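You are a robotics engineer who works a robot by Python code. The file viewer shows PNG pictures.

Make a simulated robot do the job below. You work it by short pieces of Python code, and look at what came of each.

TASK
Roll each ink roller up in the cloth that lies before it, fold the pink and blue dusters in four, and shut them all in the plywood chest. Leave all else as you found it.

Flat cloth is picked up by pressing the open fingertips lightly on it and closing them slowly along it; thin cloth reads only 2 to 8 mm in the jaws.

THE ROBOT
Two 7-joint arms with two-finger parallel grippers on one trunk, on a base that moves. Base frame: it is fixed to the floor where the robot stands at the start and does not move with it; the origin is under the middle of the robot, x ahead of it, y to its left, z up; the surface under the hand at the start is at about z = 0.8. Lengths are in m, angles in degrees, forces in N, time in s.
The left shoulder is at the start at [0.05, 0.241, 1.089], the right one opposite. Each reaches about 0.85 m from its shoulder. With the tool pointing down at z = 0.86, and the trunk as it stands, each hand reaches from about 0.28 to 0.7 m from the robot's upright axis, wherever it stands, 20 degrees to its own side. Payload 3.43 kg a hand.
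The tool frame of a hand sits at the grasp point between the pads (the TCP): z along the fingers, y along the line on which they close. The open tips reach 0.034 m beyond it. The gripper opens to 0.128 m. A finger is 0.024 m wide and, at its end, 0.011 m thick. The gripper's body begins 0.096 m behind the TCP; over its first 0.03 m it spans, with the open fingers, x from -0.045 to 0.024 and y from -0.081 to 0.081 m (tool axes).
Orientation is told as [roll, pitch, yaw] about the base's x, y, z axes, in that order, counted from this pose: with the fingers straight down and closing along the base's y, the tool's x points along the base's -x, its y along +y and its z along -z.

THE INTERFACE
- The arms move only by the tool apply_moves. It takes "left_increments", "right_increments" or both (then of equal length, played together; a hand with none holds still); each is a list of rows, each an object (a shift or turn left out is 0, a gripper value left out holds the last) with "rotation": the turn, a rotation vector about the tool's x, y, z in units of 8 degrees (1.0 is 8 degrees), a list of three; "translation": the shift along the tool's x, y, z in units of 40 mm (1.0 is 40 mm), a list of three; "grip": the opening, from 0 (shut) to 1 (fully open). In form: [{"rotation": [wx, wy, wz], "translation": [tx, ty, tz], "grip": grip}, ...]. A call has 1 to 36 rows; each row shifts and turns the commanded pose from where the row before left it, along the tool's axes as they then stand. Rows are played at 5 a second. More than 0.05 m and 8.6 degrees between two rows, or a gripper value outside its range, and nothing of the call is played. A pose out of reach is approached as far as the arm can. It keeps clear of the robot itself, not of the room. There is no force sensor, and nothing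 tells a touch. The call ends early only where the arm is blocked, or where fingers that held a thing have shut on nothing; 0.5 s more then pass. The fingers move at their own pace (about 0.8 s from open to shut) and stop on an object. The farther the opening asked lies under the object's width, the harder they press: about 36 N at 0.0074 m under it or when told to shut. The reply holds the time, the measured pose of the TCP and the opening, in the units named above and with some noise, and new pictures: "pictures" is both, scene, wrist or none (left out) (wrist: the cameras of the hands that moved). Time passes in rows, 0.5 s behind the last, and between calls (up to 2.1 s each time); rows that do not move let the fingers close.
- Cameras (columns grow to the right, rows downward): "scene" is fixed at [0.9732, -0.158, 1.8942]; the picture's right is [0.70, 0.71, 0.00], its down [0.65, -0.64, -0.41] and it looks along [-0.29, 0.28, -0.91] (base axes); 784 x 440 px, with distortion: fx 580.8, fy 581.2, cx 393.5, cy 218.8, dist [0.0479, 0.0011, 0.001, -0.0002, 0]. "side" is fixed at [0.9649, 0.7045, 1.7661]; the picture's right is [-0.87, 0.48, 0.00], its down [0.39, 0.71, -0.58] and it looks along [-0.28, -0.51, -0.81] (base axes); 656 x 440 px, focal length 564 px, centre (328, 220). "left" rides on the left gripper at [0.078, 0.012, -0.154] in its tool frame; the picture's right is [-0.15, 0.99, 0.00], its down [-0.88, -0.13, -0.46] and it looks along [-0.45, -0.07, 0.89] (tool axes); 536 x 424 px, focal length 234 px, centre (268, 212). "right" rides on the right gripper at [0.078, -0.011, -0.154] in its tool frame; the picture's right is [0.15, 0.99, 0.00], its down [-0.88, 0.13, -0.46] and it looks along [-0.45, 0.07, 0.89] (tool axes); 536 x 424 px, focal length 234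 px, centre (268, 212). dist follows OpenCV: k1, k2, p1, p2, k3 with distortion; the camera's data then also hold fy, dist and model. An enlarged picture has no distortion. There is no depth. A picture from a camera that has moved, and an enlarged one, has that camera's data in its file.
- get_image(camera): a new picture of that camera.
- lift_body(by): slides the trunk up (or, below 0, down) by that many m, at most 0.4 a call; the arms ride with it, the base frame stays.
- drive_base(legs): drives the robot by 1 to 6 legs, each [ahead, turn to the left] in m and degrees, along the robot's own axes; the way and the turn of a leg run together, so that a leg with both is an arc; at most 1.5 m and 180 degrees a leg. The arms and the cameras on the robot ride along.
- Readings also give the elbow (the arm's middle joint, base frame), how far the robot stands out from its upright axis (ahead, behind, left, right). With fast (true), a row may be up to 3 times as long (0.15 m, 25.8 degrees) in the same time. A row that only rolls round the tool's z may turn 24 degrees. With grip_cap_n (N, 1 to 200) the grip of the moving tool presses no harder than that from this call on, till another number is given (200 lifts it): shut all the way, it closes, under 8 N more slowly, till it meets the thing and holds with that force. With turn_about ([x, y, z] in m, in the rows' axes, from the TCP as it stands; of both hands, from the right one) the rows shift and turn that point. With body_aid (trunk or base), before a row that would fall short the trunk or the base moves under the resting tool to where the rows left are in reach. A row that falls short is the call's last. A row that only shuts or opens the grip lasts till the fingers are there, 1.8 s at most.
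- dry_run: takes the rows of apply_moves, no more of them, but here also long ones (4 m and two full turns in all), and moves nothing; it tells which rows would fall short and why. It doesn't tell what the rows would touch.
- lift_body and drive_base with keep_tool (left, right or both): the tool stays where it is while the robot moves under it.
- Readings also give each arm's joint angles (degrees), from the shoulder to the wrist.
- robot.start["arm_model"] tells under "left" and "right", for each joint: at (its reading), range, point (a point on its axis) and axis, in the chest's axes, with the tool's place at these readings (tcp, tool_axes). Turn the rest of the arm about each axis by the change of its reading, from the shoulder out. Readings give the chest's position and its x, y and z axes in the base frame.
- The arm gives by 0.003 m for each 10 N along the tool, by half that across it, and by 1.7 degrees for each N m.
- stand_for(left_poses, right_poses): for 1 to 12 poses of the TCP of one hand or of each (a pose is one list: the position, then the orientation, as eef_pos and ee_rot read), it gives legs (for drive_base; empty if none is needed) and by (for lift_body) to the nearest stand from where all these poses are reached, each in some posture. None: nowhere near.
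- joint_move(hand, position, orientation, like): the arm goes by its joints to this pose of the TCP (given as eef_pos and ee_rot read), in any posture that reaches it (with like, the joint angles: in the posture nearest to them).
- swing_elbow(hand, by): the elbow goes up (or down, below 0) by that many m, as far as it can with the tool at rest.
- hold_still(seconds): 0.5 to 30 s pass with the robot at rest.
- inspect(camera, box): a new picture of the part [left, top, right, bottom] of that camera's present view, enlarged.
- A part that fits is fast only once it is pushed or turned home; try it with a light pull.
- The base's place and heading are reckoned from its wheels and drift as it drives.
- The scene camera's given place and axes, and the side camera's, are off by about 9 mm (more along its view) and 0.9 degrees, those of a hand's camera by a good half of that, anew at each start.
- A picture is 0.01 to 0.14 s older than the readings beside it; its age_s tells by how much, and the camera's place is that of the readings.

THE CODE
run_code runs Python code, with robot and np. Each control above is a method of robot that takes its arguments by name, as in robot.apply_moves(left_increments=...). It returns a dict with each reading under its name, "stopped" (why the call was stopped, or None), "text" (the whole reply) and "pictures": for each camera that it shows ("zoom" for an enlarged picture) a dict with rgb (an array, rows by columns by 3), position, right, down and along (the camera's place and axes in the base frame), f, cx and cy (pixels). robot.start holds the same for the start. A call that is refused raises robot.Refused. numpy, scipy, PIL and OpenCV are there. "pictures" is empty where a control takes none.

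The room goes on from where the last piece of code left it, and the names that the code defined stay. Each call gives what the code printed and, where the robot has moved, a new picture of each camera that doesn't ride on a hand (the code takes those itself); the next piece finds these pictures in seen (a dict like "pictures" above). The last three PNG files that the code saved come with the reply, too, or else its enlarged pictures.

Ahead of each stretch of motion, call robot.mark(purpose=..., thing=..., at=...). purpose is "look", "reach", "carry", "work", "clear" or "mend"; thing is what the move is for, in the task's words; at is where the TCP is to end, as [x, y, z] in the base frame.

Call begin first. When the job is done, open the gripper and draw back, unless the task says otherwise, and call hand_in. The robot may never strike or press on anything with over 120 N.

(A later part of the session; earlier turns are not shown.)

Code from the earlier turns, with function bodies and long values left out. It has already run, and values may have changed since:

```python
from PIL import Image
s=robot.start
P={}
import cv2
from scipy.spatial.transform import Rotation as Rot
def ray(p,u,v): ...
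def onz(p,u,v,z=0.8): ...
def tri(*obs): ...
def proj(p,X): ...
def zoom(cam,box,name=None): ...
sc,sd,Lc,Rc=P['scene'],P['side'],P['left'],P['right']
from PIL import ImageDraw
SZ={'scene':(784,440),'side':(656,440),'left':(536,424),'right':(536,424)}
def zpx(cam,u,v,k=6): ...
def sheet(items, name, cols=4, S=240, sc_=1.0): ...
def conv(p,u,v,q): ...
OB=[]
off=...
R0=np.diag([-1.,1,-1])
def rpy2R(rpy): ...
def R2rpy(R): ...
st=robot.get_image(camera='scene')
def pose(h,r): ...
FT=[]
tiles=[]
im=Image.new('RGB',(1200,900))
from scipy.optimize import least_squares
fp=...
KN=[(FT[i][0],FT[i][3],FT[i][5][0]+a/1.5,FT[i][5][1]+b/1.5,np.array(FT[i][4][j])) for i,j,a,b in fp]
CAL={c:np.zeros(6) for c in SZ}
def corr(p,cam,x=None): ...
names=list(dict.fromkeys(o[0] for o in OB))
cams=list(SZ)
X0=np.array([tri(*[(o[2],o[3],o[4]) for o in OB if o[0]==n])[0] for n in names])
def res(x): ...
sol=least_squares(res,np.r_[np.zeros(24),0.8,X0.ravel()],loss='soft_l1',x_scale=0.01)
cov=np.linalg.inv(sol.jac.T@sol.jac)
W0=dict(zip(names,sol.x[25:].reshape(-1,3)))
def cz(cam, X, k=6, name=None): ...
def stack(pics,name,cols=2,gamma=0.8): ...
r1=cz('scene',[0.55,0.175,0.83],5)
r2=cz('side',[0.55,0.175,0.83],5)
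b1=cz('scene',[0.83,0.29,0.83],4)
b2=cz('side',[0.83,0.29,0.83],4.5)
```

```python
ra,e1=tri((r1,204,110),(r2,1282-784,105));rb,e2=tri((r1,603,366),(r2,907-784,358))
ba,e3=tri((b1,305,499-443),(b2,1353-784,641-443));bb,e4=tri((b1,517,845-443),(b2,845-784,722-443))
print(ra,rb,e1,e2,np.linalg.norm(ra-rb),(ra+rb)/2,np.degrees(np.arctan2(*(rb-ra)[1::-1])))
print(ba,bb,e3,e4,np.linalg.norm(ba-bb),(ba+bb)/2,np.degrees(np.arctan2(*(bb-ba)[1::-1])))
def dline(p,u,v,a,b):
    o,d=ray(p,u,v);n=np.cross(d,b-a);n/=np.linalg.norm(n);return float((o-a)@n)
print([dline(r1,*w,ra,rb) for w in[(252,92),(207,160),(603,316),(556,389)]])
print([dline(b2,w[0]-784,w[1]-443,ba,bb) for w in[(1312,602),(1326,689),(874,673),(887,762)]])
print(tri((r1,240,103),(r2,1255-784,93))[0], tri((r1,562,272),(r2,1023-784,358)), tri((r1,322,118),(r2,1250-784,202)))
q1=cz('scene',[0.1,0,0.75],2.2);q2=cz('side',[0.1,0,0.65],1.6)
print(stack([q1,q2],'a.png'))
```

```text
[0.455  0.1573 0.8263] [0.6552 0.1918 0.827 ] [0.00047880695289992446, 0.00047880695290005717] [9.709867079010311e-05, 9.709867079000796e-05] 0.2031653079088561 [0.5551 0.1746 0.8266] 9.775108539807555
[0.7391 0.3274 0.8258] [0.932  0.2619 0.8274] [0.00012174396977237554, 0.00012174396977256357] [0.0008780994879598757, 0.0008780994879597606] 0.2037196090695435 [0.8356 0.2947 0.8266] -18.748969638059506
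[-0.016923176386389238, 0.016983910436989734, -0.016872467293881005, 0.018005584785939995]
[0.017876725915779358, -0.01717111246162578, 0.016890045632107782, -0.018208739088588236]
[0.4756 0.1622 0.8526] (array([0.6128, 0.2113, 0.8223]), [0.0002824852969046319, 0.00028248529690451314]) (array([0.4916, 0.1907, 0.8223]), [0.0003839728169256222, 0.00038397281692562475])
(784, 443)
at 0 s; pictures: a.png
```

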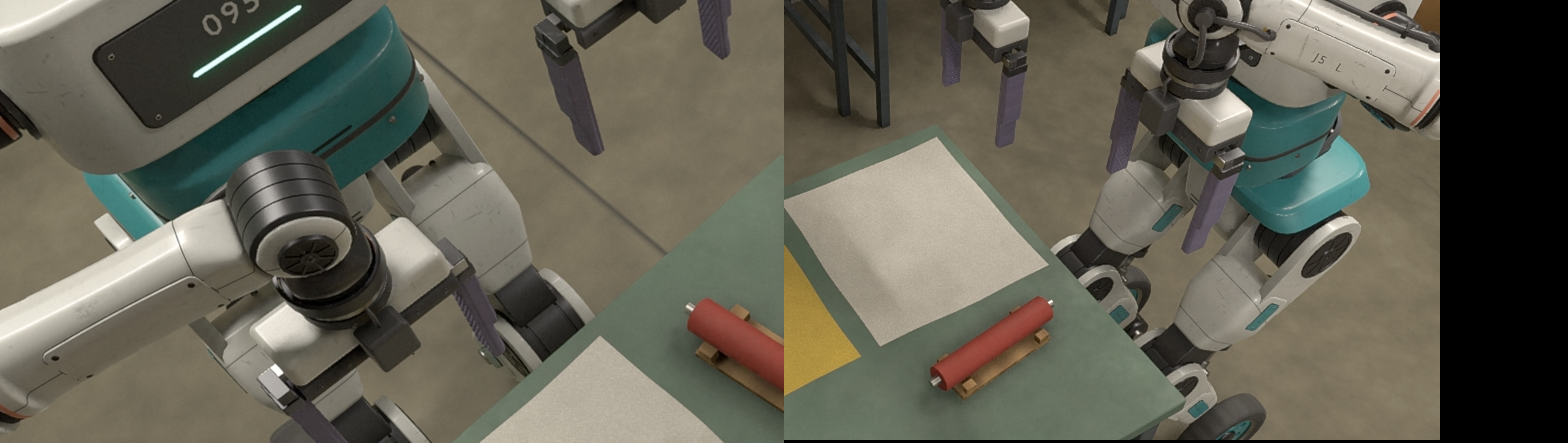

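```python
def ony(p,u,v,y):
    o,d=ray(p,u,v);return o+d*(y-o[1])/d[1]
print('display line',ony(q1,247,41,0),'teal slot',ony(q1,335,137,0),'teal lower',ony(q1,362,180,0))
cL,cR,cS,cD=corr(Lc,'left'),corr(Rc,'right'),corr(sc,'scene'),corr(sd,'side')
print('kneeR',tri((cL,136,66),(cR,266,21)),'kneeL',tri((cL,228,53),(cR,366,39)))
print('knee hub L',ony(q2,1180-784,388,0.15),'hip L',ony(q2,1323-784,250,0.2),'wheel hub',ony(cD,521,278,0.22),'teal side corner',ony(q2,1285-784,222,0.2))
print('table leg foot',onz(cD,422,388,0),onz(cL,292,111,0),onz(cL,186,134,0),onz(cR,243,107,0),onz(cR,361,121,0))
for k,(u,v) in {'leg1':(110,145),'leg2':(283,77),'leg3':(307,83),'leg4':(450,25),'door':(3,205)}.items(): print(k,onz(cD,u,v,0))
print('door',onz(cR,145,271,0),onz(cR,168,272,0),'wall',onz(cR,0,258,0),onz(cR,52,261,0))
print('post behind',onz(cS,200,17,0))
AM=s['arm_model']
def fk(h,q,full=False):
    m=AM[h];R=np.eye(3);t=np.zeros(3);pts=[];axs=[]
    for i in range(7):
        a=np.array(m['axis'][i]);a=a/np.linalg.norm(a);p=np.array(m['point'][i])
        pts.append(R@p+t);axs.append(R@a)
        Ri=Rot.from_rotvec(a*np.radians(q[i]-m['at'][i])).as_matrix()
        t=t+R@(p-Ri@p);R=R@Ri
    T=R@np.array(m['tcp'])+t;A=R@np.array(m['tool_axes']).T
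    return (T,A,np.array(pts),np.array(axs)) if full else (T,A)
for h in AM:
    T,A,pp,ax=fk(h,[0]*7,True);print(h,T,'\n',A,'\n',pp,'\n',ax)
```

```text
display line [0.1471 0.     1.0683] teal slot [0.2469 0.     1.0384] teal lower [0.2518 0.     0.9839]
kneeR (array([ 0.2005, -0.1238,  0.451 ]), [0.007210661890611109, 0.007210661890611204]) kneeL (array([0.1981, 0.128 , 0.4198]), [0.0008014578704462983, 0.000801457870446338])
knee hub L [0.0839 0.15   0.3221] hip L [-0.0425  0.2     0.6991] wheel hub [-0.0266  0.22    0.1482] teal side corner [0.0949 0.2    0.8345]
table leg foot [ 0.4168  0.3352 -0.    ] [0.4076 0.3246 0.    ] [ 0.4341 -0.2058  0.    ] [ 0.4278 -0.1974  0.    ] [0.4051 0.34   0.    ]
leg1 [ 0.9863 -1.156   0.    ]
leg2 [ 0.1593 -1.1884  0.    ]
leg3 [ 0.0804 -1.0986  0.    ]
leg4 [-0.7515 -1.1341 -0.    ]
door [ 1.4417 -1.0468  0.    ]
door [ 1.459  -0.7109  0.    ] [ 1.4454 -0.5681  0.    ] wall [ 1.4875 -1.5758  0.    ] [ 1.4639 -1.2684  0.    ]
post behind [-0.8335  0.559   0.    ]
left [ 0.0504  0.2411 -0.846 ] 
 [[-1.     -0.      0.0003]
 [-0.      1.     -0.    ]
 [-0.0003 -0.     -1.    ]] 
 [[ 0.05    0.1767  0.    ]
 [ 0.05    0.2411  0.    ]
 [ 0.0501  0.2411 -0.093 ]
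 [ 0.0701  0.241  -0.31  ]
 [ 0.0501  0.241  -0.406 ]
 [ 0.0502  0.241  -0.61  ]
 [ 0.0503  0.241  -0.665 ]] 
 [[ 0.     -1.      0.    ]
 [ 1.      0.      0.0001]
 [-0.0001  0.      1.    ]
 [-0.     -1.      0.0001]
 [-0.0002  0.      1.    ]
 [-0.     -1.      0.    ]
 [-0.0003  0.      1.    ]]
right [ 0.05  -0.241 -0.846] 
 [[-1.      0.0001  0.    ]
 [ 0.0001  1.      0.    ]
 [-0.      0.     -1.    ]] 
 [[ 0.05   -0.1768  0.    ]
 [ 0.05   -0.2412  0.    ]
 [ 0.05   -0.2411 -0.093 ]
 [ 0.07   -0.241  -0.31  ]
 [ 0.05   -0.241  -0.406 ]
 [ 0.05   -0.241  -0.61  ]
 [ 0.0499 -0.241  -0.665 ]] 
 [[ 0.     -1.      0.    ]
 [-1.      0.     -0.0001]
 [ 0.      0.0001 -1.    ]
 [-0.     -1.     -0.0001]
 [-0.0001  0.0001 -1.    ]
 [-0.0002 -1.      0.    ]
 [ 0.      0.     -1.    ]]
at 0 s; pictures: none, as the robot has not moved
```

```python
q1=cz('scene',[0.12,0.03,0.95],3.5);q2=cz('side',[0.08,0.1,0.9],3)
print(stack([q1,q2],'a.png'))
q3=cz('side',[0.1,0.1,0.3],2.5);q4=corr(zoom('left',[60,0,280,174]),'left')
print(stack([q3,q4],'b.png'))
```

```text
(784, 443)
(656, 440)
at 0 s; pictures: a.png, b.png
```

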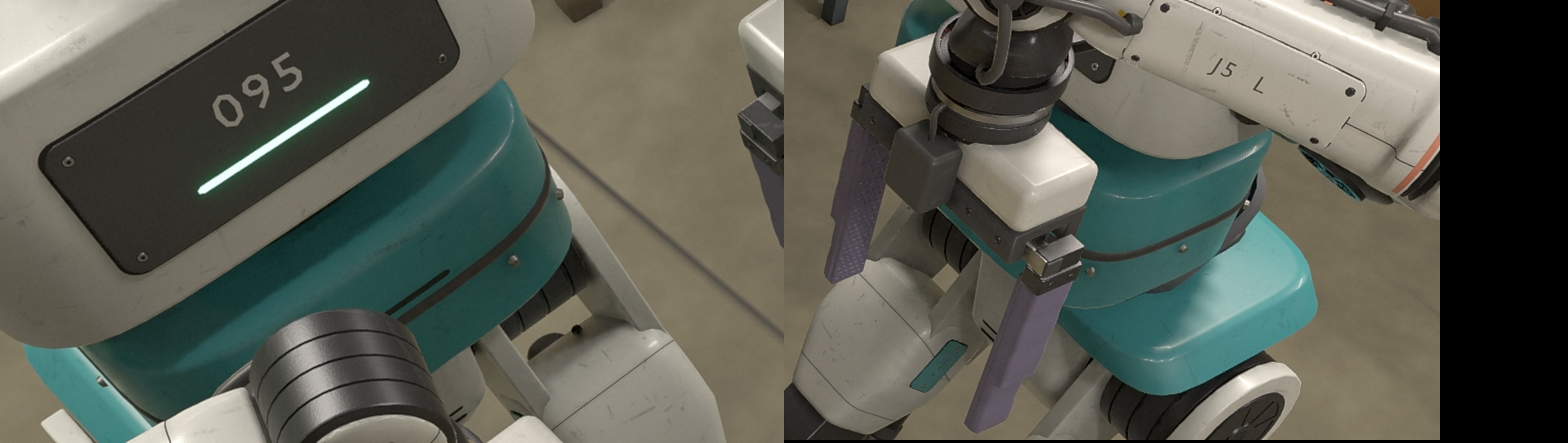

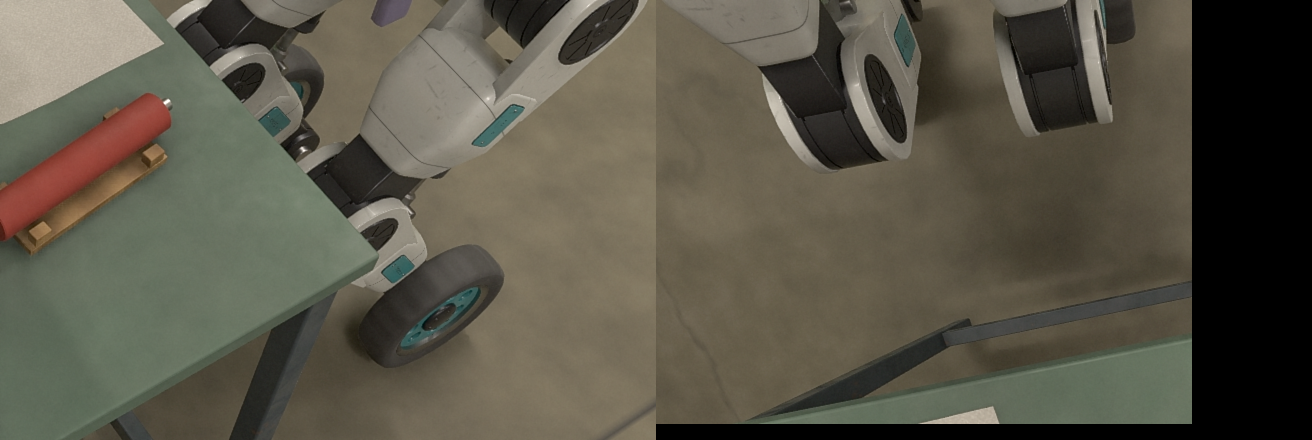

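```python
print('display screw L',tri((q1,442,59),(q2,1095-784,66)))
print('teal screw front',tri((q1,514,261),(q2,1091-784,271)))
print('teal screw side',tri((q1,560,194),(q2,1184-784,248)))
print('vent',tri((q1,457,414),(q2,990-784,328)))
print('thigh seam', tri((q1,672,340),(q3,480,105)))
print('knee hub R', tri((q3,243,80),(q4,886-656,99)))
print('gripper motor',tri((q2,926-784,155),(cS,300,25)))
r=robot.stand_for(left_poses=[[1.15,0.2,0.86,0,0,90]])
print(r['text'])
r=robot.stand_for(right_poses=[[0.8356,0.2947,0.835,0,0,-18],[0.84,-0.1,0.83,0,0,0]])
print(r['text'])
r=robot.dry_run(right_increments=[{'translation':[-10,0,0]}]);print(r)
```

```text
display screw L (array([0.1489, 0.0899, 1.0554]), [0.00012345696093599875, 0.0001234569609360065])
teal screw front (array([0.0788, 0.0931, 0.8309]), [0.01088738129133159, 0.010887381291331646])
teal screw side (array([0.0692, 0.1408, 0.874 ]), [0.029733037898502977, 0.029733037898502884])
vent (array([0.0617, 0.0159, 0.7007]), [0.0010143829289864382, 0.0010143829289864287])
thigh seam (array([0.0459, 0.183 , 0.5995]), [0.0026872969330245314, 0.0026872969330244143])
knee hub R (array([ 0.1403, -0.0634,  0.4248]), [0.0007381035571875497, 0.0007381035571875573])
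gripper motor (array([0.4182, 0.2138, 1.1832]), [0.0012196224400422243, 0.0012196224400421716])
legs: [[0.0, -28.6], [0.9397, 0.0], [0.0, 28.6]]
by: 0.0
legs: [[0.0, 63.4], [0.1677, 0.0], [0.0, -3.4]]
by: 0.0
{'stopped': None, 'text': 'right hand would fall short: row 1 (row 1: the arm is stretched; short by 0.207 m and 0.0 degrees; no clear posture reaches the last pose from here; it does with the base 0.3 m ahead and 0.0 to the left; with body_aid the robot looks for a place from which the rows are in reach)', 'right hand would fall short': 'row 1 (row 1: the arm is stretched; short by 0.207 m and 0.0 degrees; no clear posture reaches the last pose from here; it does with the base 0.3 m ahead and 0.0 to the left; with body_aid the robot looks for a place from which the rows are in reach)', 'pictures': {}}
at 0 s; pictures: scene, side
```

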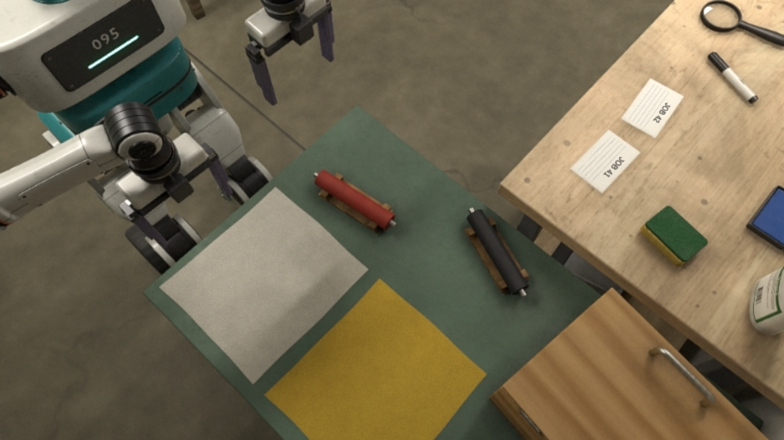

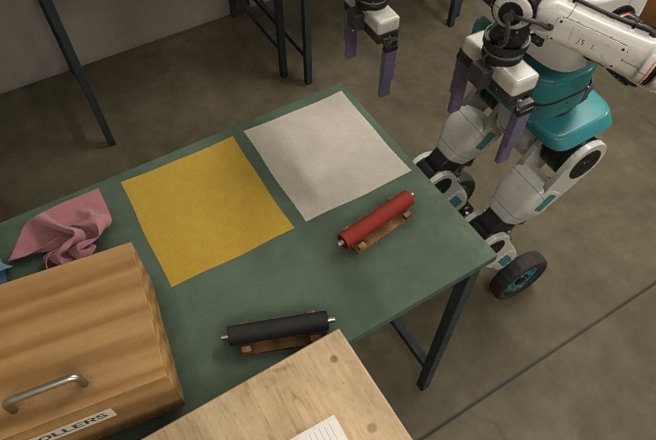

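```python
from scipy.spatial.transform import Slerp
from scipy.interpolate import PchipInterpolator
def Rz(a): return Rot.from_euler('z',a,degrees=True).as_matrix()
def Rx(a): return Rot.from_euler('x',a,degrees=True).as_matrix()
def Ry(a): return Rot.from_euler('y',a,degrees=True).as_matrix()
TA=2.15;TO=np.array([0.400,-0.246,0])      # table frame (u,v,z) in the start frame
def W2T(X): return (np.array(X)-TO)@Rz(TA)
def T2W(X): return np.array(X)@Rz(TA).T+TO
G=dict(a=-TA,t=-Rz(-TA)@TO)                  # odometry -> table: X_T=Rz(a)X_O+t
def O2T(X,g=None): g=g or G; return np.array(X)@Rz(g['a']).T+g['t']
def T2O(X,g=None): g=g or G; return (np.array(X)-g['t'])@Rz(g['a'])
def ori(yaw,tv=0,tu=0):
    # yaw 0: closing along v, camera to -u. tv>0: tips point to +v, tu>0: tips point to +u
    return Ry(-tu)@Rx(tv)@Rz(yaw)@R0
ST=dict(s)
GRIP={'left':1.0,'right':1.0}
def cur(h,g=None):
    g=g or G;return O2T(ST[h+'_eef_pos'],g),Rz(g['a'])@rpy2R(ST[h+'_ee_rot'])
def rows_from(p,R,seq):
    out=[]
    for p2,R2,gr in seq:
        d={'translation':(R.T@(np.array(p2)-p)/0.04).tolist(),'rotation':(np.degrees(Rot.from_matrix(R.T@R2).as_rotvec())/8).tolist()}
        if gr is not None: d['grip']=float(np.clip(gr,0,1))
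        out.append(d);p,R=np.array(p2),R2
    return out
def standG(u,v,hd):
    x,y,a=ST['robot x, y, heading'];A=hd-a
    return dict(a=A,t=np.array([u,v,0])-Rz(A)@np.array([x,y,0]))
def dry(L=None,Rr=None,g=None):
    kw={}
    for h,sq in(('left',L),('right',Rr)):
        if sq: kw[h+'_increments']=rows_from(*cur(h,g),[(a[0],a[1],a[2] if len(a)>2 else None) for a in sq])
    return robot.dry_run(**kw)['text']
for n,v in W0.items(): print(n,W2T(v))
RED=W2T((ra+rb)/2);BLK=W2T((ba+bb)/2);print(RED,BLK)
g=standG(0.30,-0.20,90)
print(cur('left',g)[0],cur('right',g)[0])
for tv in (0,10,20,30):
  print(tv,'L',dry(L=[(RED+[0,-.03,.08],Rz(7.6)@ori(0,tv)),(RED+[0,-.01,.018],Rz(7.6)@ori(0,tv)),([0.153,0.13,0.9],ori(0)),([0.153,0.13,0.84],ori(0))],g=g))
  print(tv,'R',dry(Rr=[(BLK+[0,-.03,.08],Rz(-20.9)@ori(0,tv)),(BLK+[0,-.01,.018],Rz(-20.9)@ori(0,tv)),([0.452,0.13,0.9],ori(0)),([0.452,0.13,0.84],ori(0))],g=g))
```

```text
table -y corner [0.0025 0.002  0.7985]
table +y corner [0.0002 0.5982 0.7986]
grey A [0.0182 0.0297 0.8007]
grey B [0.0202 0.3304 0.8007]
grey C [0.2904 0.3303 0.8006]
grey D [0.2884 0.0297 0.8007]
yel A [0.3172 0.0309 0.8006]
yel B [0.3193 0.3315 0.8006]
yel C [0.5896 0.3313 0.8007]
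chest near-hinge top [0.6184 0.2995 0.9409]
chest far top [0.6545 0.5558 0.9411]
wood table corner [0.382  0.6076 0.8978]
[0.1707 0.4145 0.8266] [0.4556 0.524  0.8266]
[0.0839 0.1867 1.0582] [0.3836 0.2352 0.9884]
0 L every row is in reach
0 R right hand would fall short: row 1, 2, 3 (row 1: the arm is stretched; short by 0.044 m and 18.0 degrees; another posture of the arm reaches the last pose; with body_aid the robot looks for a place from which the rows are in reach)
10 L every row is in reach
10 R right hand would fall short: row 2 (row 2: the arm is stretched; short by 0.065 m and 0.0 degrees; another posture of the arm reaches the last pose; with body_aid the robot looks for a place from which the rows are in reach)
20 L every row is in reach
20 R every row is in reach
30 L every row is in reach
30 R every row is in reach
at 0 s; pictures: scene, side
```

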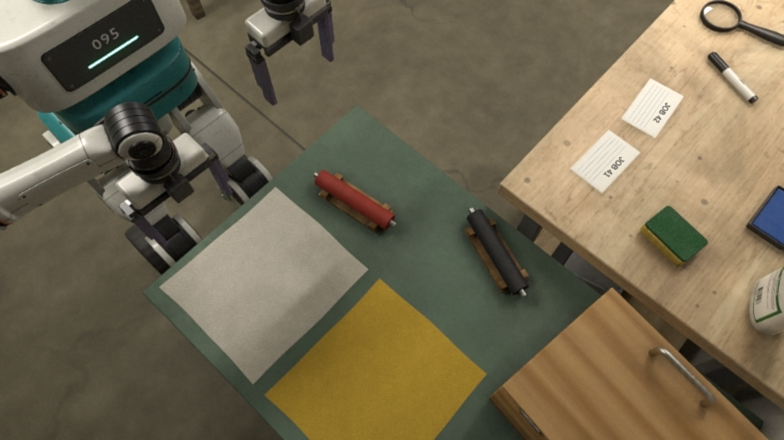

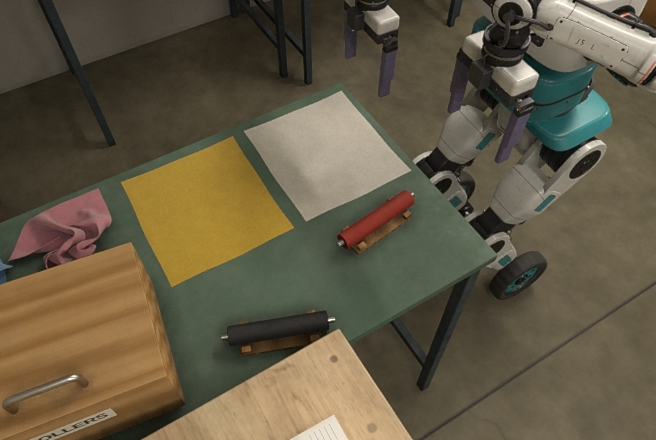

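```python
def short(t): return t[:230]
for vb in(-0.20,-0.25,-0.30):
  g=standG(0.30,vb,90);print('---',vb)
  for uc in(0.154,0.453):
    for hw in (0.10,):
      L=[([uc-hw,0.12,0.95],ori(0)),([uc-hw,0.05,0.835],ori(0)),([uc-hw,0.1,0.9],ori(0)),([uc-hw,0.19,0.87],ori(0,-20))]
      Rr=[([uc+hw,0.12,0.95],ori(0)),([uc+hw,0.05,0.835],ori(0)),([uc+hw,0.1,0.9],ori(0)),([uc+hw,0.19,0.87],ori(0,-20))]
      print(uc,hw,'pinch',short(dry(L,Rr,g)))
  for tv in (45,60,70):
    for yaw in (-90,90):
      sq=lambda u:[([u,0.15,0.95],ori(0)),([u,0.12,0.92],ori(yaw,20)),([u,0.12,0.86],ori(yaw,tv)),([u,0.26,0.84],ori(yaw,tv)),([u,0.4,0.84],ori(yaw,tv))]
      n=5
      print(tv,yaw,'L',short(dry(L=sq(0.154),Rr=[([0.6,0.2,1.0],ori(90))]*n,g=g)))
      print(tv,yaw,'R',short(dry(L=[([0.0,0.2,1.05],ori(90))]*n,Rr=sq(0.453),g=g)))
```

```text
he robot looks for a place from which the 
45 -90 L left hand would fall short: row 2, 3, 4 (row 2: joint 4 at its end (1 is at the shoulder); short by 0.004 m and 6.0 degrees; another posture of the arm reaches the last pose; with body_aid the robot looks for a place from which th
45 -90 R right hand would fall short: row 2, 3, 4 (row 2: joint 4 at its end (1 is at the shoulder); short by 0.008 m and 14.0 degrees; another posture of the arm reaches the last pose; with body_aid the robot looks for a place from which 
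45 90 L left hand would fall short: row 2, 3, 4 (row 2: joint 4 at its end (1 is at the shoulder); short by 0.006 m and 8.0 degrees; another posture of the arm reaches the last pose; with body_aid the robot looks for a place from which th
45 90 R right hand would fall short: row 2, 3, 4 (row 2: joint 4 at its end (1 is at the shoulder); short by 0.006 m and 9.0 degrees; another posture of the arm reaches the last pose; with body_aid the robot looks for a place from which t
60 -90 L left hand would fall short: row 2, 3, 4 (row 2: joint 4 at its end (1 is at the shoulder); short by 0.004 m and 6.0 degrees; another posture of the arm reaches the last pose; with body_aid the robot looks for a place from which th
60 -90 R right hand would fall short: row 2, 3, 4 (row 2: joint 4 at its end (1 is at the shoulder); short by 0.008 m and 14.0 degrees; another posture of the arm reaches the last pose; with body_aid the robot looks for a place from which 
60 90 L left hand would fall short: row 2, 3, 4 (row 2: joint 4 at its end (1 is at the shoulder); short by 0.006 m and 8.0 degrees; another posture of the arm reaches the last pose; with body_aid the robot looks for a place from which th
60 90 R right hand would fall short: row 2, 3, 4 (row 2: joint 4 at its end (1 is at the shoulder); short by 0.006 m and 9.0 degrees; another posture of the arm reaches the last pose; with body_aid the robot looks for a place from which t
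70 -90 L left hand would fall short: row 2, 3, 4, 5 (row 2: joint 4 at its end (1 is at the shoulder); short by 0.004 m and 6.0 degrees; another posture of the arm reaches the last pose; with body_aid the robot looks for a place from which
70 -90 R right hand would fall short: row 2, 3, 4, 5 (row 2: joint 4 at its end (1 is at the shoulder); short by 0.008 m and 14.0 degrees; another posture of the arm reaches the last pose; with body_aid the robot looks for a place from whi
70 90 L left hand would fall short: row 2, 3, 4, 5 (row 2: joint 4 at its end (1 is at the shoulder); short by 0.006 m and 8.0 degrees; another posture of the arm reaches the last pose; with body_aid the robot looks for a place from which
70 90 R right hand would fall short: row 2, 3, 4, 5 (row 2: joint 4 at its end (1 is at the shoulder); short by 0.006 m and 9.0 degrees; another posture of the arm reaches the last pose; with body_aid the robot looks for a place from whic
--- -0.25
0.154 0.1 pinch every row is in reach
0.453 0.1 pinch every row is in reach
45 -90 L left hand would fall short: row 3, 4 (row 3: joint 4 at its end (1 is at the shoulder); short by 0.038 m and 16.0 degrees; another posture of the arm reaches the last pose; with body_aid the robot looks for a place from which the 
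45 -90 R right hand would fall short: row 3, 4 (row 3: joint 4 at its end (1 is at the shoulder); short by 0.041 m and 17.0 degrees; another posture of the arm reaches the last pose; with body_aid the robot looks for a place from which the
45 90 L left hand would fall short: row 3, 4 (row 3: joint 4 at its end (1 is at the shoulder); short by 0.038 m and 16.0 degrees; another posture of the arm reaches the last pose; with body_aid the robot looks for a place from which the 
45 90 R right hand would fall short: row 3, 4 (row 3: joint 4 at its end (1 is at the shoulder); short by 0.041 m and 17.0 degrees; another posture of the arm reaches the last pose; with body_aid the robot looks for a place from which the
60 -90 L left hand would fall short: row 3, 4 (row 3: joint 4 at its end (1 is at the shoulder); short by 0.047 m and 31.0 degrees; another posture of the arm reaches the last pose; with body_aid the robot looks for a place from which the 
60 -90 R right hand would fall short: row 3, 4 (row 3: joint 4 at its end (1 is at the shoulder); short by 0.048 m and 32.0 degrees; another posture of the arm reaches the last pose; with body_aid the robot looks for a place from which the
60 90 L left hand would fall short: row 3, 4 (row 3: joint 4 at its end (1 is at the shoulder); short by 0.047 m and 31.0 degrees; another posture of the arm reaches the last pose; with body_aid the robot looks for a place from which the 
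60 90 R right hand would fall short: row 3, 4 (row 3: joint 4 at its end (1 is at the shoulder); short by 0.048 m and 32.0 degrees; another posture of the arm reaches the last pose; with body_aid the robot looks for a place from which the
70 -90 L left hand would fall short: row 3, 4 (row 3: joint 4 at its end (1 is at the shoulder); short by 0.049 m and 40.0 degrees; another posture of the arm reaches the last pose; with body_aid the robot looks for a place from which the 
70 -90 R right hand would fall short: row 3, 4, 5 (row 3: joint 4 at its end (1 is at the shoulder); short by 0.05 m and 42.0 degrees; another posture of the arm reaches the last pose; with body_aid the robot looks for a place from which t
70 90 L left hand would fall short: row 3, 4 (row 3: joint 4 at its end (1 is at the shoulder); short by 0.049 m and 40.0 degrees; another posture of the arm reaches the last pose; with body_aid the robot looks for a place from which the 
70 90 R right hand would fall short: row 3, 4, 5 (row 3: joint 4 at its end (1 is at the shoulder); short by 0.05 m and 42.0 degrees; another posture of the arm reaches the last pose; with body_aid the robot looks for a place from which t
--- -0.3
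0.154 0.1 pinch every row is in reach
0.453 0.1 pinch every row is in reach
45 -90 L every row is in reach
45 -90 R every row is in reach
45 90 L every row is in reach
45 90 R every row is in reach
60 -90 L left hand would fall short: row 3 (row 3: joint 4 at its end (1 is at the shoulder); short by 0.022 m and 15.0 degrees; another posture of the arm reaches the last pose; with body_aid the robot looks for a place from which the row
60 -90 R right hand would fall short: row 3 (row 3: joint 4 at its end (1 is at the shoulder); short by 0.025 m and 17.0 degrees; another posture of the arm reaches the last pose; with body_aid the robot looks for a place from which the ro
60 90 L left hand would fall short: row 3 (row 3: joint 4 at its end (1 is at the shoulder); short by 0.022 m and 15.0 degrees; another posture of the arm reaches the last pose; with body_aid the robot looks for a place from which the row
60 90 R right hand would fall short: row 3 (row 3: joint 4 at its end (1 is at the shoulder); short by 0.025 m and 17.0 degrees; another posture of the arm reaches the last pose; with body_aid the robot looks for a place from which the ro
70 -90 L left hand would fall short: row 3 (row 3: joint 4 at its end (1 is at the shoulder); short by 0.03 m and 25.0 degrees; another posture of the arm reaches the last pose; with body_aid the robot looks for a place from which the rows
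70 -90 R right hand would fall short: row 3, 4, 5 (row 3: joint 4 at its end (1 is at the shoulder); short by 0.033 m and 28.0 degrees; another posture of the arm reaches the last pose; with body_aid the robot looks for a place from which 
70 90 L left hand would fall short: row 3 (row 3: joint 4 at its end (1 is at the shoulder); short by 0.03 m and 25.0 degrees; another posture of the arm reaches the last pose; with body_aid the robot looks for a place from which the rows
70 90 R right hand would fall short: row 3, 4, 5 (row 3: joint 4 at its end (1 is at the shoulder); short by 0.033 m and 28.0 degrees; another posture of the arm reaches the last pose; with body_aid the robot looks for a place from which
at 0 s; pictures: scene, side
```

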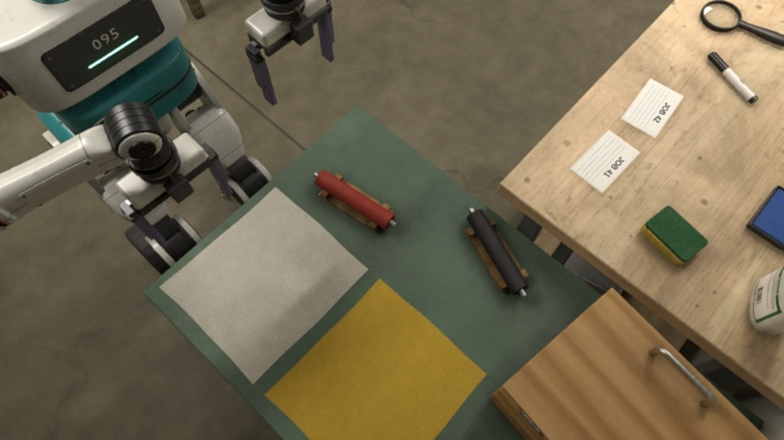

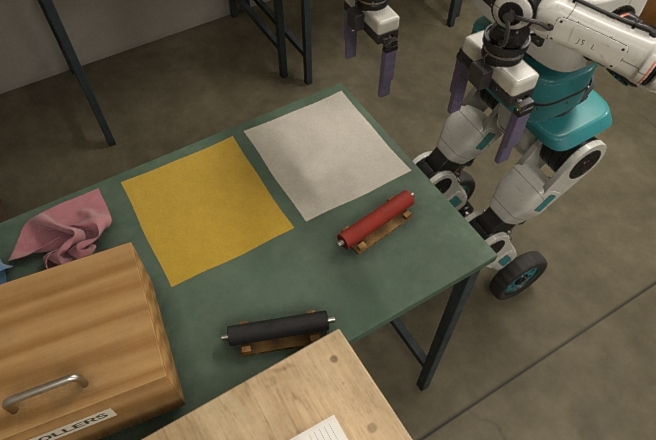

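```python
def upd(r):
    for k,v in r.items():
        if k not in('pictures','text'): ST[k]=v
    if r.get('stopped'): print('STOPPED',r['stopped'])
    return r
def sim_legs(x,y,a,legs):
    for d,t in legs:
        if abs(t)<1e-6: x+=d*np.cos(np.radians(a));y+=d*np.sin(np.radians(a))
        else:
            R=d/np.radians(t);x+=R*(np.sin(np.radians(a+t))-np.sin(np.radians(a)));y-=R*(np.cos(np.radians(a+t))-np.cos(np.radians(a)))
        a+=t
    return x,y,a
legs=[[0,-75],[0.25,0],[0.42*np.radians(77),77]]
print(sim_legs(*ST['robot x, y, heading'],legs))
robot.mark(purpose='reach',thing='ink rollers',at=[0.836,0.295,0.85])
r=upd(robot.drive_base(legs=legs));print(r['text'])
def hc(h,g=None):
    # calibrated hand picture, in the table frame
    g=g or G;p=corr(robot.get_image(camera=h)['pictures'][h],h);return toT(p,g)
def toT(p,g):
    q=dict(p);q['position']=O2T(p['position'],g)
    for k in('right','down','along'): q[k]=Rz(g['a'])@p[k]
    return q
G0=dict(G)
pl,pr=hc('left'),hc('right');stack([pl,pr],'a.png')
```

```text
(np.float64(0.4807197815106344), np.float64(-0.55501138417169), 1.7999999999999972)
clock: 8.4
left_eef_pos: [0.8483, -0.3199, 1.0579]
left_ee_rot: [-0.2, 0.0, 4.0]
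left_width: 0.1279
left_joint angles: [134.2, 47.5, -106.0, 107.4, 123.0, -97.9, 58.2]
left_elbow: [0.662, -0.089, 1.241]
right_eef_pos: [0.9158, -0.6161, 0.9881]
right_ee_rot: [0.0, -0.1, 3.8]
right_width: 0.1279
right_joint angles: [105.7, 26.4, -85.2, 97.0, -74.5, 99.8, -107.5]
right_elbow: [0.827, -0.898, 1.168]
trunk travel left (down, up): [-0.26, 0.141]
robot x, y, heading: [0.4789, -0.5604, 4.0]
stands out: [0.48, 0.28, 0.52, 0.42]
chest position: [0.4784, -0.5588, 1.0885]
chest axes: [[0.9978, 0.0661, 0.0004], [-0.0661, 0.9978, 0.0001], [-0.0004, -0.0002, 1.0]]
cut short: leg 3
at 8 s; pictures: scene, side, a.png
```

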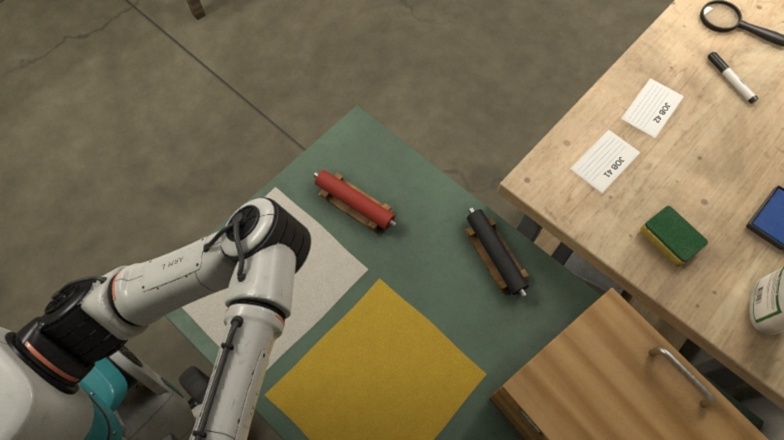

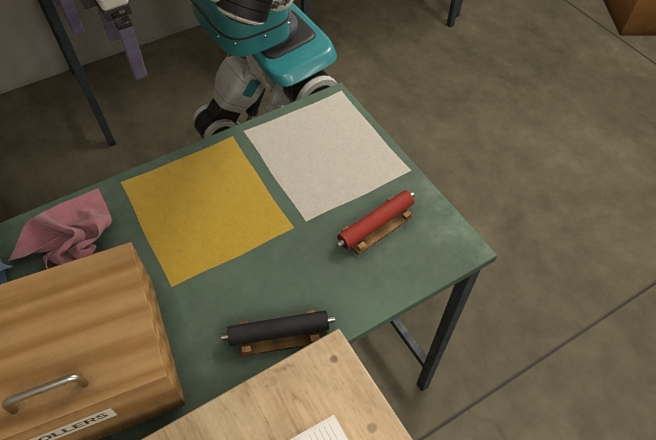

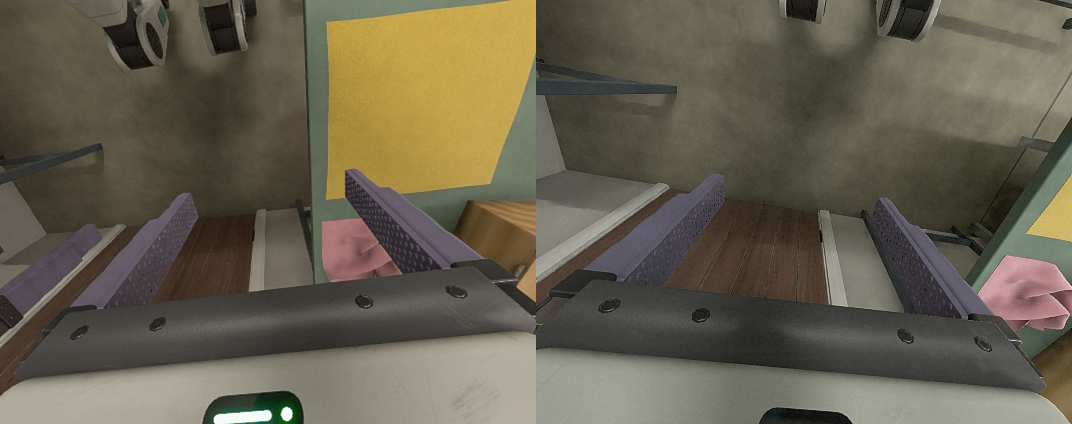

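```python
print({k:v for k,v in r.items() if k in('cut short','stopped')})
KP={n:W2T(v) for n,v in W0.items()}
KP['yel D']=KP['yel A']+KP['yel C']-KP['yel B']
def hz(h,X,k=4,g=None,base=None):
    g=g or G;base=base or hc(h,g);uv=proj(base,X)[0]
    raw=corr(zpx(h,*uv,k=k),h);q=toT(raw,g);q['raw']=raw;return q
def fz(cam,X,k=4):
    return toT(cz(cam,T2W(X),k),G0)
def corner(q,X,cen,win=70):
    # tip of a cloth corner near X; cen = a point inside the cloth
    X=np.array(X);dv=np.array(cen)-X;dv[2]=0;dv/=np.linalg.norm(dv)
    w=proj(q,X)[0];wi=proj(q,X+dv*0.035)[0];wo=proj(q,X-dv*0.018)[0]
    im=cv2.GaussianBlur(q['rgb'].astype(np.float32),(0,0),1.2)
    H,Wd=im.shape[:2];x0,y0=max(int(w[0])-win,0),max(int(w[1])-win,0);sub=im[y0:int(w[1])+win,x0:int(w[0])+win]
    f=(sub[...,0]-sub[...,1])+0.3*sub[...,0]
    t,_=cv2.threshold(cv2.normalize(f,None,0,255,cv2.NORM_MINMAX).astype(np.uint8),0,255,cv2.THRESH_OTSU)
    m=(_>0).astype(np.uint8);n,lab,stt,c=cv2.connectedComponentsWithStats(m)
    i=1+np.argmax(stt[1:,4]);ys,xs=np.nonzero(lab==i);d=(wo-wi)/np.linalg.norm(wo-wi);sc_=xs*d[0]+ys*d[1];k=sc_>sc_.max()-1
    return np.array([xs[k].mean()+x0,ys[k].mean()+y0])+d*1.0+0.5
def register(obs):
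    # obs: (raw odometry-frame picture,u,v,known table point)
    def f(x):
        g=dict(a=x[0],t=np.array([x[1],x[2],0]));o=[]
        for p,u,v,X in obs: o+=list((onz(toT(p,g),u,v,X[2])-X)[:2]*1000)
        return np.array(o)
    so=least_squares(f,[G['a'],*G['t'][:2]],x_scale=[1,.01,.01]);print('resid mm',so.fun.round(1))
    return dict(a=so.x[0],t=np.array([so.x[1],so.x[2],0]))
def where(g=None):
    g=g or G;x,y,a=ST['robot x, y, heading'];return np.r_[O2T([x,y,0],g)[:2],a+g['a']]
YC=(KP['yel A']+KP['yel C'])/2;GC=(KP['grey A']+KP['grey C'])/2
obs=[];it=[]
for n in('yel A','yel D','yel C'):
    q=hz('left',KP[n],3,base=pl);c=corner(q,KP[n],YC,45);obs.append((q['raw'],*c,KP[n]));it.append((q,*c,n))
sheet(it,'a.png',4,160,1.5)
print(where());g=register(obs);print(g,where(g))
```

```text
{'stopped': None, 'cut short': 'leg 3'}
[ 0.067  -0.3171  1.85  ]
resid mm [-34.  -19.8  15.9 -24.7  18.1  44.4]
{'a': np.float64(-1.5179275660488731), 't': array([-0.4073,  0.2549,  0.    ])} [ 0.0566 -0.318   2.4821]
at 8 s; pictures: a.png
```

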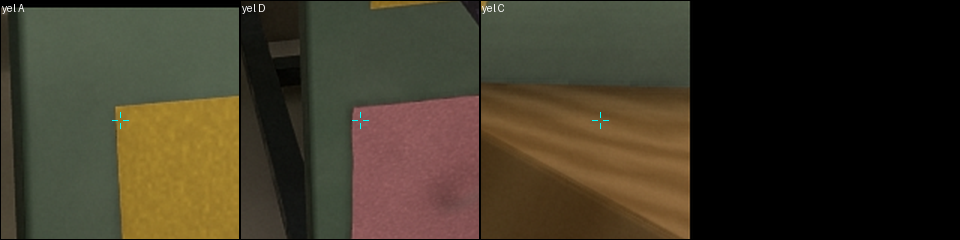

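```python
rawL=corr(robot.get_image(camera='left')['pictures']['left'],'left')
g=register([(rawL,328,22,KP['yel A']),(rawL,326,199,KP['yel D']),(rawL,490,183.5,KP['yel C'])]);print(g,where(g))
def corner(q,X,cen,rad=0.012):
    X=np.array(X);dv=np.array(cen)-X;dv[2]=0;dv/=np.linalg.norm(dv)
    w=proj(q,X)[0];wi=proj(q,X+dv*rad)[0];win=int(max(np.linalg.norm(wi-w),12))
    im=cv2.GaussianBlur(q['rgb'].astype(np.float32),(0,0),1.0)
    x0,y0=max(int(w[0])-win,0),max(int(w[1])-win,0);sub=im[y0:int(w[1])+win,x0:int(w[0])+win]
    f=sub[...,0]
    t,m=cv2.threshold(cv2.normalize(f,None,0,255,cv2.NORM_MINMAX).astype(np.uint8),0,255,cv2.THRESH_OTSU)
    n,lab,stt,c=cv2.connectedComponentsWithStats(m)
    i=1+np.argmax(stt[1:,4]);ys,xs=np.nonzero(lab==i);d=(w-wi)/np.linalg.norm(w-wi);sc_=xs*d[0]+ys*d[1];k=sc_>sc_.max()-1
    return np.array([xs[k].mean()+x0,ys[k].mean()+y0])+d*1.0+0.5
def autoreg(items,g,rad=0.012,name='a.png'):
    obs=[];it=[];bs={}
    for h,n in items:
        if h not in bs: bs[h]=hc(h,g)
        q=hz(h,KP[n],4,g,base=bs[h]);c=corner(q,KP[n],YC if n[0]=='y' else GC,rad);obs.append((q['raw'],*c,KP[n]));it.append((q,*c,h+' '+n))
    sheet(it,name,6,100,1.5);return register(obs)
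g=autoreg([('left','yel A'),('left','yel D'),('left','yel C')],g);print(g,where(g))
G=g
pr=hc('right')
print('rack leg',onz(pr,140,90,0),'door',onz(pr,130,186,0),onz(pr,290,213,0),'far leg',onz(pr,412,235,0))
```

```text
resid mm [ 2.   1.5 -0.6  0.  -1.3 -1.5]
{'a': np.float64(-1.5239114038196995), 't': array([-0.368 ,  0.2756,  0.    ])} [ 0.0958 -0.2974  2.4761]
resid mm [ 0.6  0.5 -0.2  0.4 -0.4 -0.8]
{'a': np.float64(-1.7650495376123565), 't': array([-0.3681,  0.2794,  0.    ])} [ 0.0933 -0.2954  2.235 ]
rack leg [ 0.5432 -0.9218  0.    ] door [ 1.0059 -0.9997  0.    ] [ 1.0059 -0.1504  0.    ] far leg [1.0149 0.572  0.    ]
at 8 s; pictures: a.png
```

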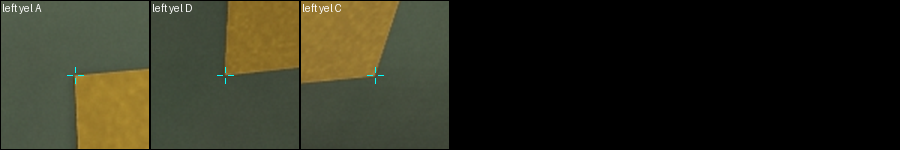

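```python
w=where();legs=[[0.118,0],[0.088*np.radians(90-w[2]),90-w[2]]]
print(sim_legs(*w,legs))
robot.mark(purpose='reach',thing='ink rollers',at=T2O(BLK+[0,0,0.02]).tolist())
r=upd(robot.drive_base(legs=legs));print(r['text'],where())
pl,pr=hc('left'),hc('right');stack([pl,pr],'a.png')
```

```text
(np.float64(0.295805767707572), np.float64(-0.2029054612343898), np.float64(90.0))
clock: 13.6
left_eef_pos: [0.4355, -0.0938, 1.0574]
left_ee_rot: [-0.2, 0.0, 94.4]
left_width: 0.1279
left_joint angles: [134.1, 47.5, -106.0, 107.4, 123.0, -97.9, 58.3]
left_elbow: [0.206, -0.282, 1.24]
right_eef_pos: [0.7309, -0.0238, 0.9879]
right_ee_rot: [0.0, -0.1, 94.3]
right_width: 0.1279
right_joint angles: [105.7, 26.4, -85.1, 97.1, -74.5, 99.8, -107.4]
right_elbow: [1.013, -0.11, 1.168]
trunk travel left (down, up): [-0.26, 0.141]
robot x, y, heading: [0.6807, -0.4596, 94.5]
stands out: [0.48, 0.28, 0.52, 0.42]
chest position: [0.6775, -0.4615, 1.0886]
chest axes: [[-0.0748, 0.9972, -0.0002], [-0.9972, -0.0748, 0.0001], [0.0, 0.0002, 1.0]] [ 0.2981 -0.2009 92.735 ]
at 14 s; pictures: scene, side, a.png
```

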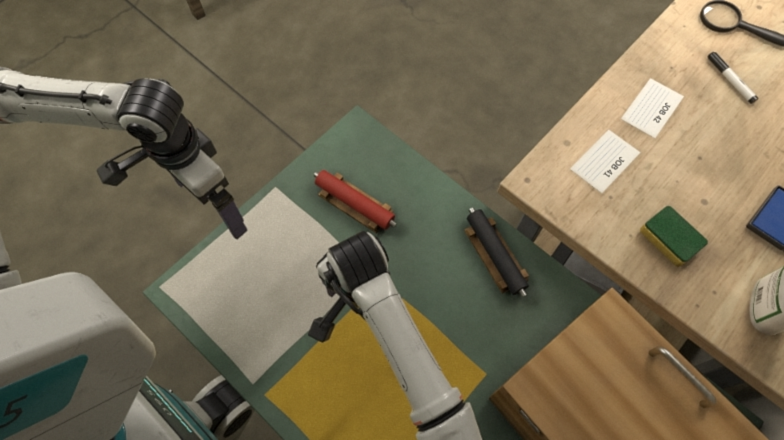

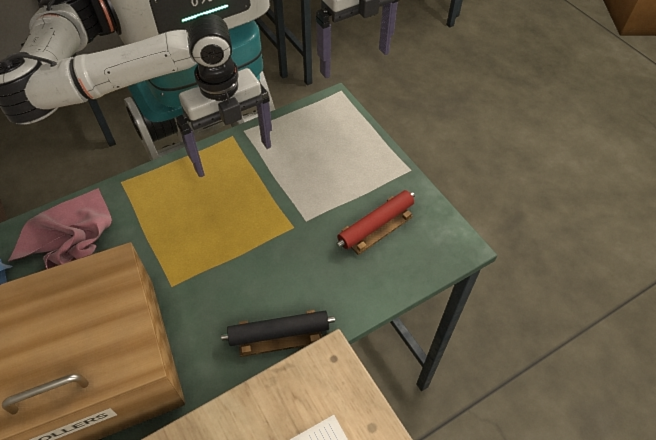

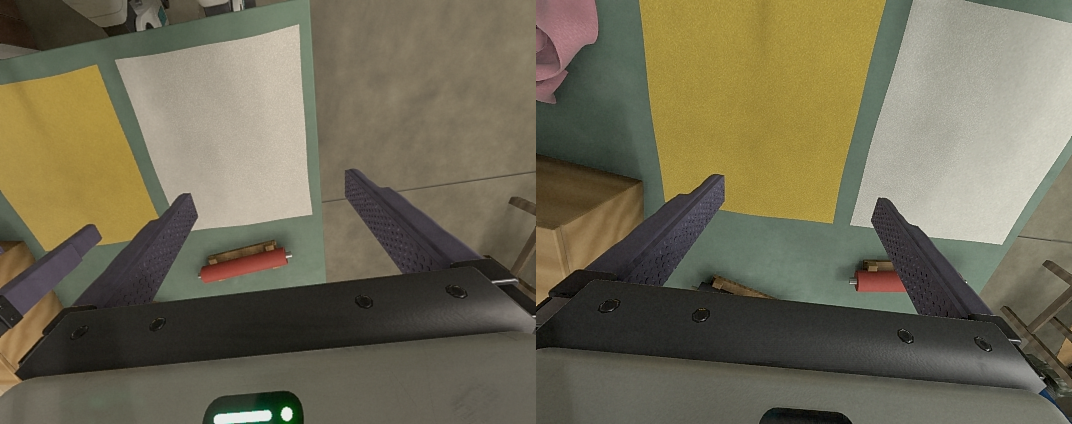

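```python
rawL=corr(robot.get_image(camera='left')['pictures']['left'],'left')
g=register([(rawL,299,25,KP['grey A']),(rawL,115,59,KP['grey D']),(rawL,311,215,KP['grey B']),(rawL,97,65,KP['yel A'])])
g=autoreg([('left','grey A'),('left','grey D'),('left','grey B'),('left','yel A'),('right','yel B'),('right','grey C'),('right','grey B')],g);print(g,where(g))
G=g
RL=Rz(7.6)@ori(0,5);RR=Rz(-20.9)@ori(0,25)
def tcp_for(c,R,depth=0.012):
    # TCP so that point c lies 'depth' inside the fingertips
    return np.array(c)-R[:,2]*(0.034-depth)
pL,pR=tcp_for(RED,RL),tcp_for(BLK,RR,0.008);print(pL,pR)
for p,R,n in((pL,RL,'L'),(pR,RR,'R')):
    for w in(0.06,0.035):
        print(n,w,[(p+R@[0,sg*(w/2+t),0.034])[1:].round(4).tolist() for sg in(-1,1) for t in(0,0.011)])
print(dry([(pL-RL[:,2]*0.06,RL),(pL,RL),(pL+[0,-0.02,0.07],RL)],[(pR-RR[:,2]*0.06,RR),(pR,RR),(pR+[0,-0.02,0.07],RR)]))
```

```text
resid mm [ 0.4 -0.2 -1.1 -0.4  1.1 -0.8 -0.4  1.5]
resid mm [ 0.1  0.3 -0.6  0.3 -0.3 -0.8 -0.   0.4  0.7 -0.1  0.4 -0.2 -0.5  0.1]
{'a': np.float64(-4.527158409380113), 't': array([-0.341 ,  0.3089,  0.    ])} [ 0.3013 -0.203  89.9728]
[0.171  0.4126 0.8486] [0.4516 0.5137 0.8502]
L 0.06 [[0.3859, 0.8121], [0.375, 0.8111], [0.4451, 0.8173], [0.456, 0.8183]]
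L 0.035 [[0.3982, 0.8132], [0.3874, 0.8122], [0.4328, 0.8162], [0.4437, 0.8172]]
R 0.06 [[0.5017, 0.8067], [0.4924, 0.802], [0.5525, 0.832], [0.5618, 0.8367]]
R 0.035 [[0.5123, 0.812], [0.503, 0.8073], [0.5419, 0.8268], [0.5513, 0.8314]]
every row is in reach
at 14 s; pictures: scene, side, a.png
```

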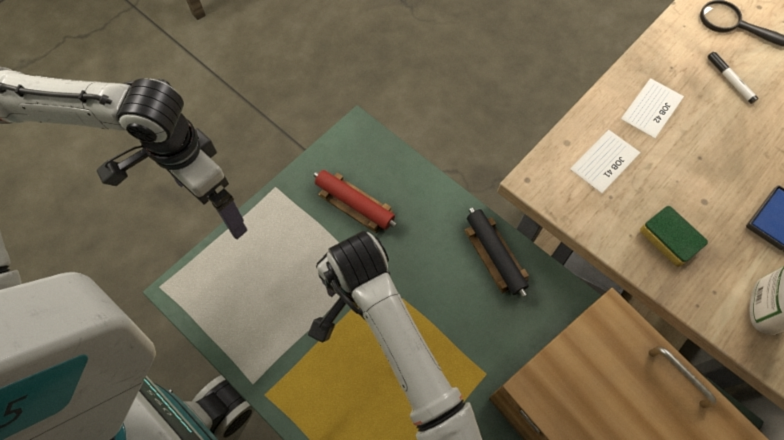

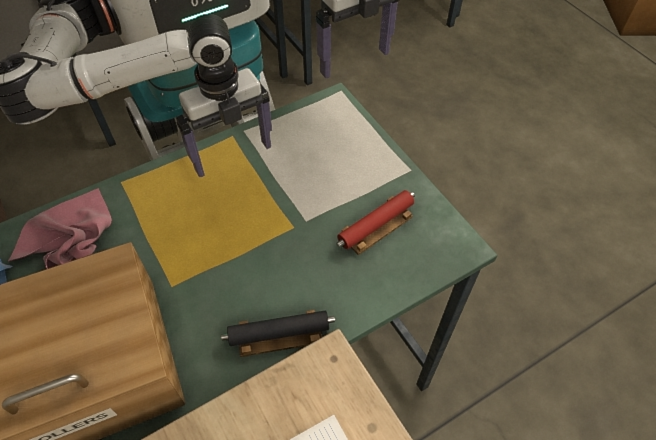

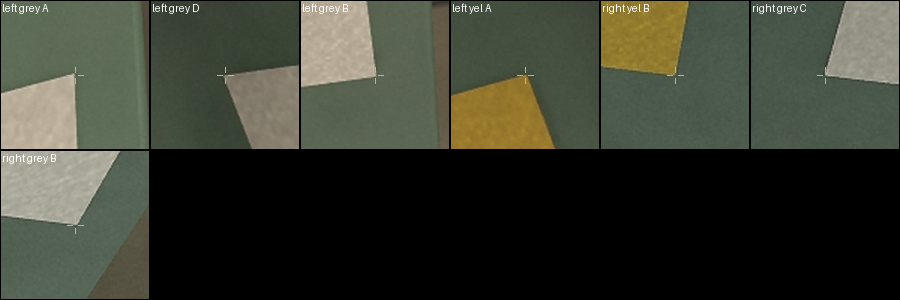

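```python
CMD={}
def sync(*hs):
    for h in hs or('left','right'): CMD[h]=(np.array(ST[h+'_eef_pos']),rpy2R(ST[h+'_ee_rot']))
sync();OPEN={'left':0.128,'right':0.128}
def cmdT(h): return O2T(CMD[h][0]),Rz(G['a'])@CMD[h][1]
def traj(h,keys,start=None,ease=True):
    # keys: (rows,pos or None,R or None,opening in m or None) in the table frame
    p,R=start[:2] if start else cmdT(h);w=start[2] if start else OPEN[h]
    T=[0];Ps=[p];Rs=[R];Ws=[w]
    for n,p2,R2,w2 in keys:
        T.append(T[-1]+n);Ps.append(Ps[-1] if p2 is None else np.array(p2,float));Rs.append(Rs[-1] if R2 is None else R2);Ws.append(Ws[-1] if w2 is None else w2)
    T=np.array(T,float);t=np.arange(1,T[-1]+1)
    def ip(Y):
        Y=np.array(Y,float)
        if not ease: return np.stack([np.interp(t,T,y) for y in Y.reshape(len(T),-1).T],-1).reshape((len(t),)+Y.shape[1:])
        from scipy.interpolate import CubicHermiteSpline
        d=PchipInterpolator(T,Y).derivative()(T) if len(T)>2 else np.zeros_like(Y)
        d[0]=0.4*(Y[1]-Y[0])/(T[1]-T[0]);d[-1]=0.3*(Y[-1]-Y[-2])/(T[-1]-T[-2])
        return CubicHermiteSpline(T,Y,d)(t)
    Pp=ip(Ps)
    ang=np.cumsum([0]+[Rot.from_matrix(a.T@b).magnitude()+1e-7 for a,b in zip(Rs,Rs[1:])])
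    Rr=Slerp(ang,Rot.from_matrix(np.array(Rs)))(np.clip(ip(ang),0,ang[-1])).as_matrix()
    Ww=np.interp(t,T,Ws)
    return [(Pp[i],Rr[i],Ww[i]) for i in range(len(t))]
def mkrows(h,sq):
    return rows_from(*cmdT(h),[(p,R,None if w is None else w/0.128) for p,R,w in sq])
def play(L=None,Rr=None,check=True,only=False,**kw):
    sq={h:list(q) for h,q in(('left',L),('right',Rr)) if q}
    n=max(len(q) for q in sq.values())
    for q in sq.values(): q+=[q[-1]]*(n-len(q))
    rows={h:mkrows(h,q) for h,q in sq.items()}
    k=3 if kw.get('fast') else 1
    for h,rw in rows.items():
        mt=max(np.linalg.norm(a['translation']) for a in rw)*0.04
        mr=max(np.linalg.norm(a['rotation'])*8 if np.linalg.norm(a['rotation'][:2])>1e-4 else 0 for a in rw)
        assert mt<0.0499*k and mr<8.55*k,(h,mt,mr)
    if check or only:
        t=robot.dry_run(**{h+'_increments':rw[:36] for h,rw in rows.items()})['text']
        if only or 'every row is in reach' not in t: print('DRY',n,t);return None
    for i in range(0,n,36):
        r=upd(robot.apply_moves(**{h+'_increments':rw[i:i+36] for h,rw in rows.items()},**kw))
        bad=r.get('stopped') or any('short' in k_ for k_ in r)
        if bad: print(r['text']);sync(*sq);return r
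        for h,q in sq.items():
            p,R,w=q[min(i+36,n)-1];CMD[h]=(T2O(p),Rz(-G['a'])@R)
            if w is not None: OPEN[h]=w
    status(*sq);return r
def status(*hs):
    for h in hs or('left','right'):
        p,R=cur(h);pc,Rc_=cmdT(h)
        print(h,p,'err mm',((p-pc)*1000).round(1),'deg',np.degrees(Rot.from_matrix(R@Rc_.T).as_rotvec()).round(1),'w',ST[h+'_width'],'elbow',O2T(ST[h+'_elbow']).round(2),'q',np.round(ST[h+'_joint angles']).astype(int))
def mark(purpose,thing,at): robot.mark(purpose=purpose,thing=thing,at=[float(x) for x in T2O(at)])
RL=Rz(7.6)@ori(0,5);RR=Rz(-20.9)@ori(0,20,-8)
pL,pR=tcp_for(RED,RL,0.011),tcp_for(BLK,RR,0.006)
print(dry([(pL-RL[:,2]*0.05,RL),(pL,RL)],[(pR-RR[:,2]*0.05,RR),(pR,RR)]))
L=traj('left',[(16,pL-RL[:,2]*0.075+[0,-0.01,0],RL,0.056),(3,pL-RL[:,2]*0.04,None,None)])
Rr=traj('right',[(17,pR-RR[:,2]*0.06+[0,-0.02,0],RR,0.052),(2,pR-RR[:,2]*0.035,None,None)])
mark('reach','ink rollers',pR)
r=play(L,Rr)
if r:
    pl,pr=hc('left'),hc('right');stack([pl,pr],'a.png')
```

```text
every row is in reach
Traceback (most recent call last):
  File "code22", line 60, in <module>
    r=play(L,Rr)
  File "code22", line 37, in play
    assert mt<0.0499*k and mr<8.55*k,(h,mt,mr)
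           ^^^^^^^^^^^^^^^^^^^^^^^^^
AssertionError: ('right', np.float64(0.02126964856988979), np.float64(9.377386975634375))
at 14 s; pictures: scene, side
```

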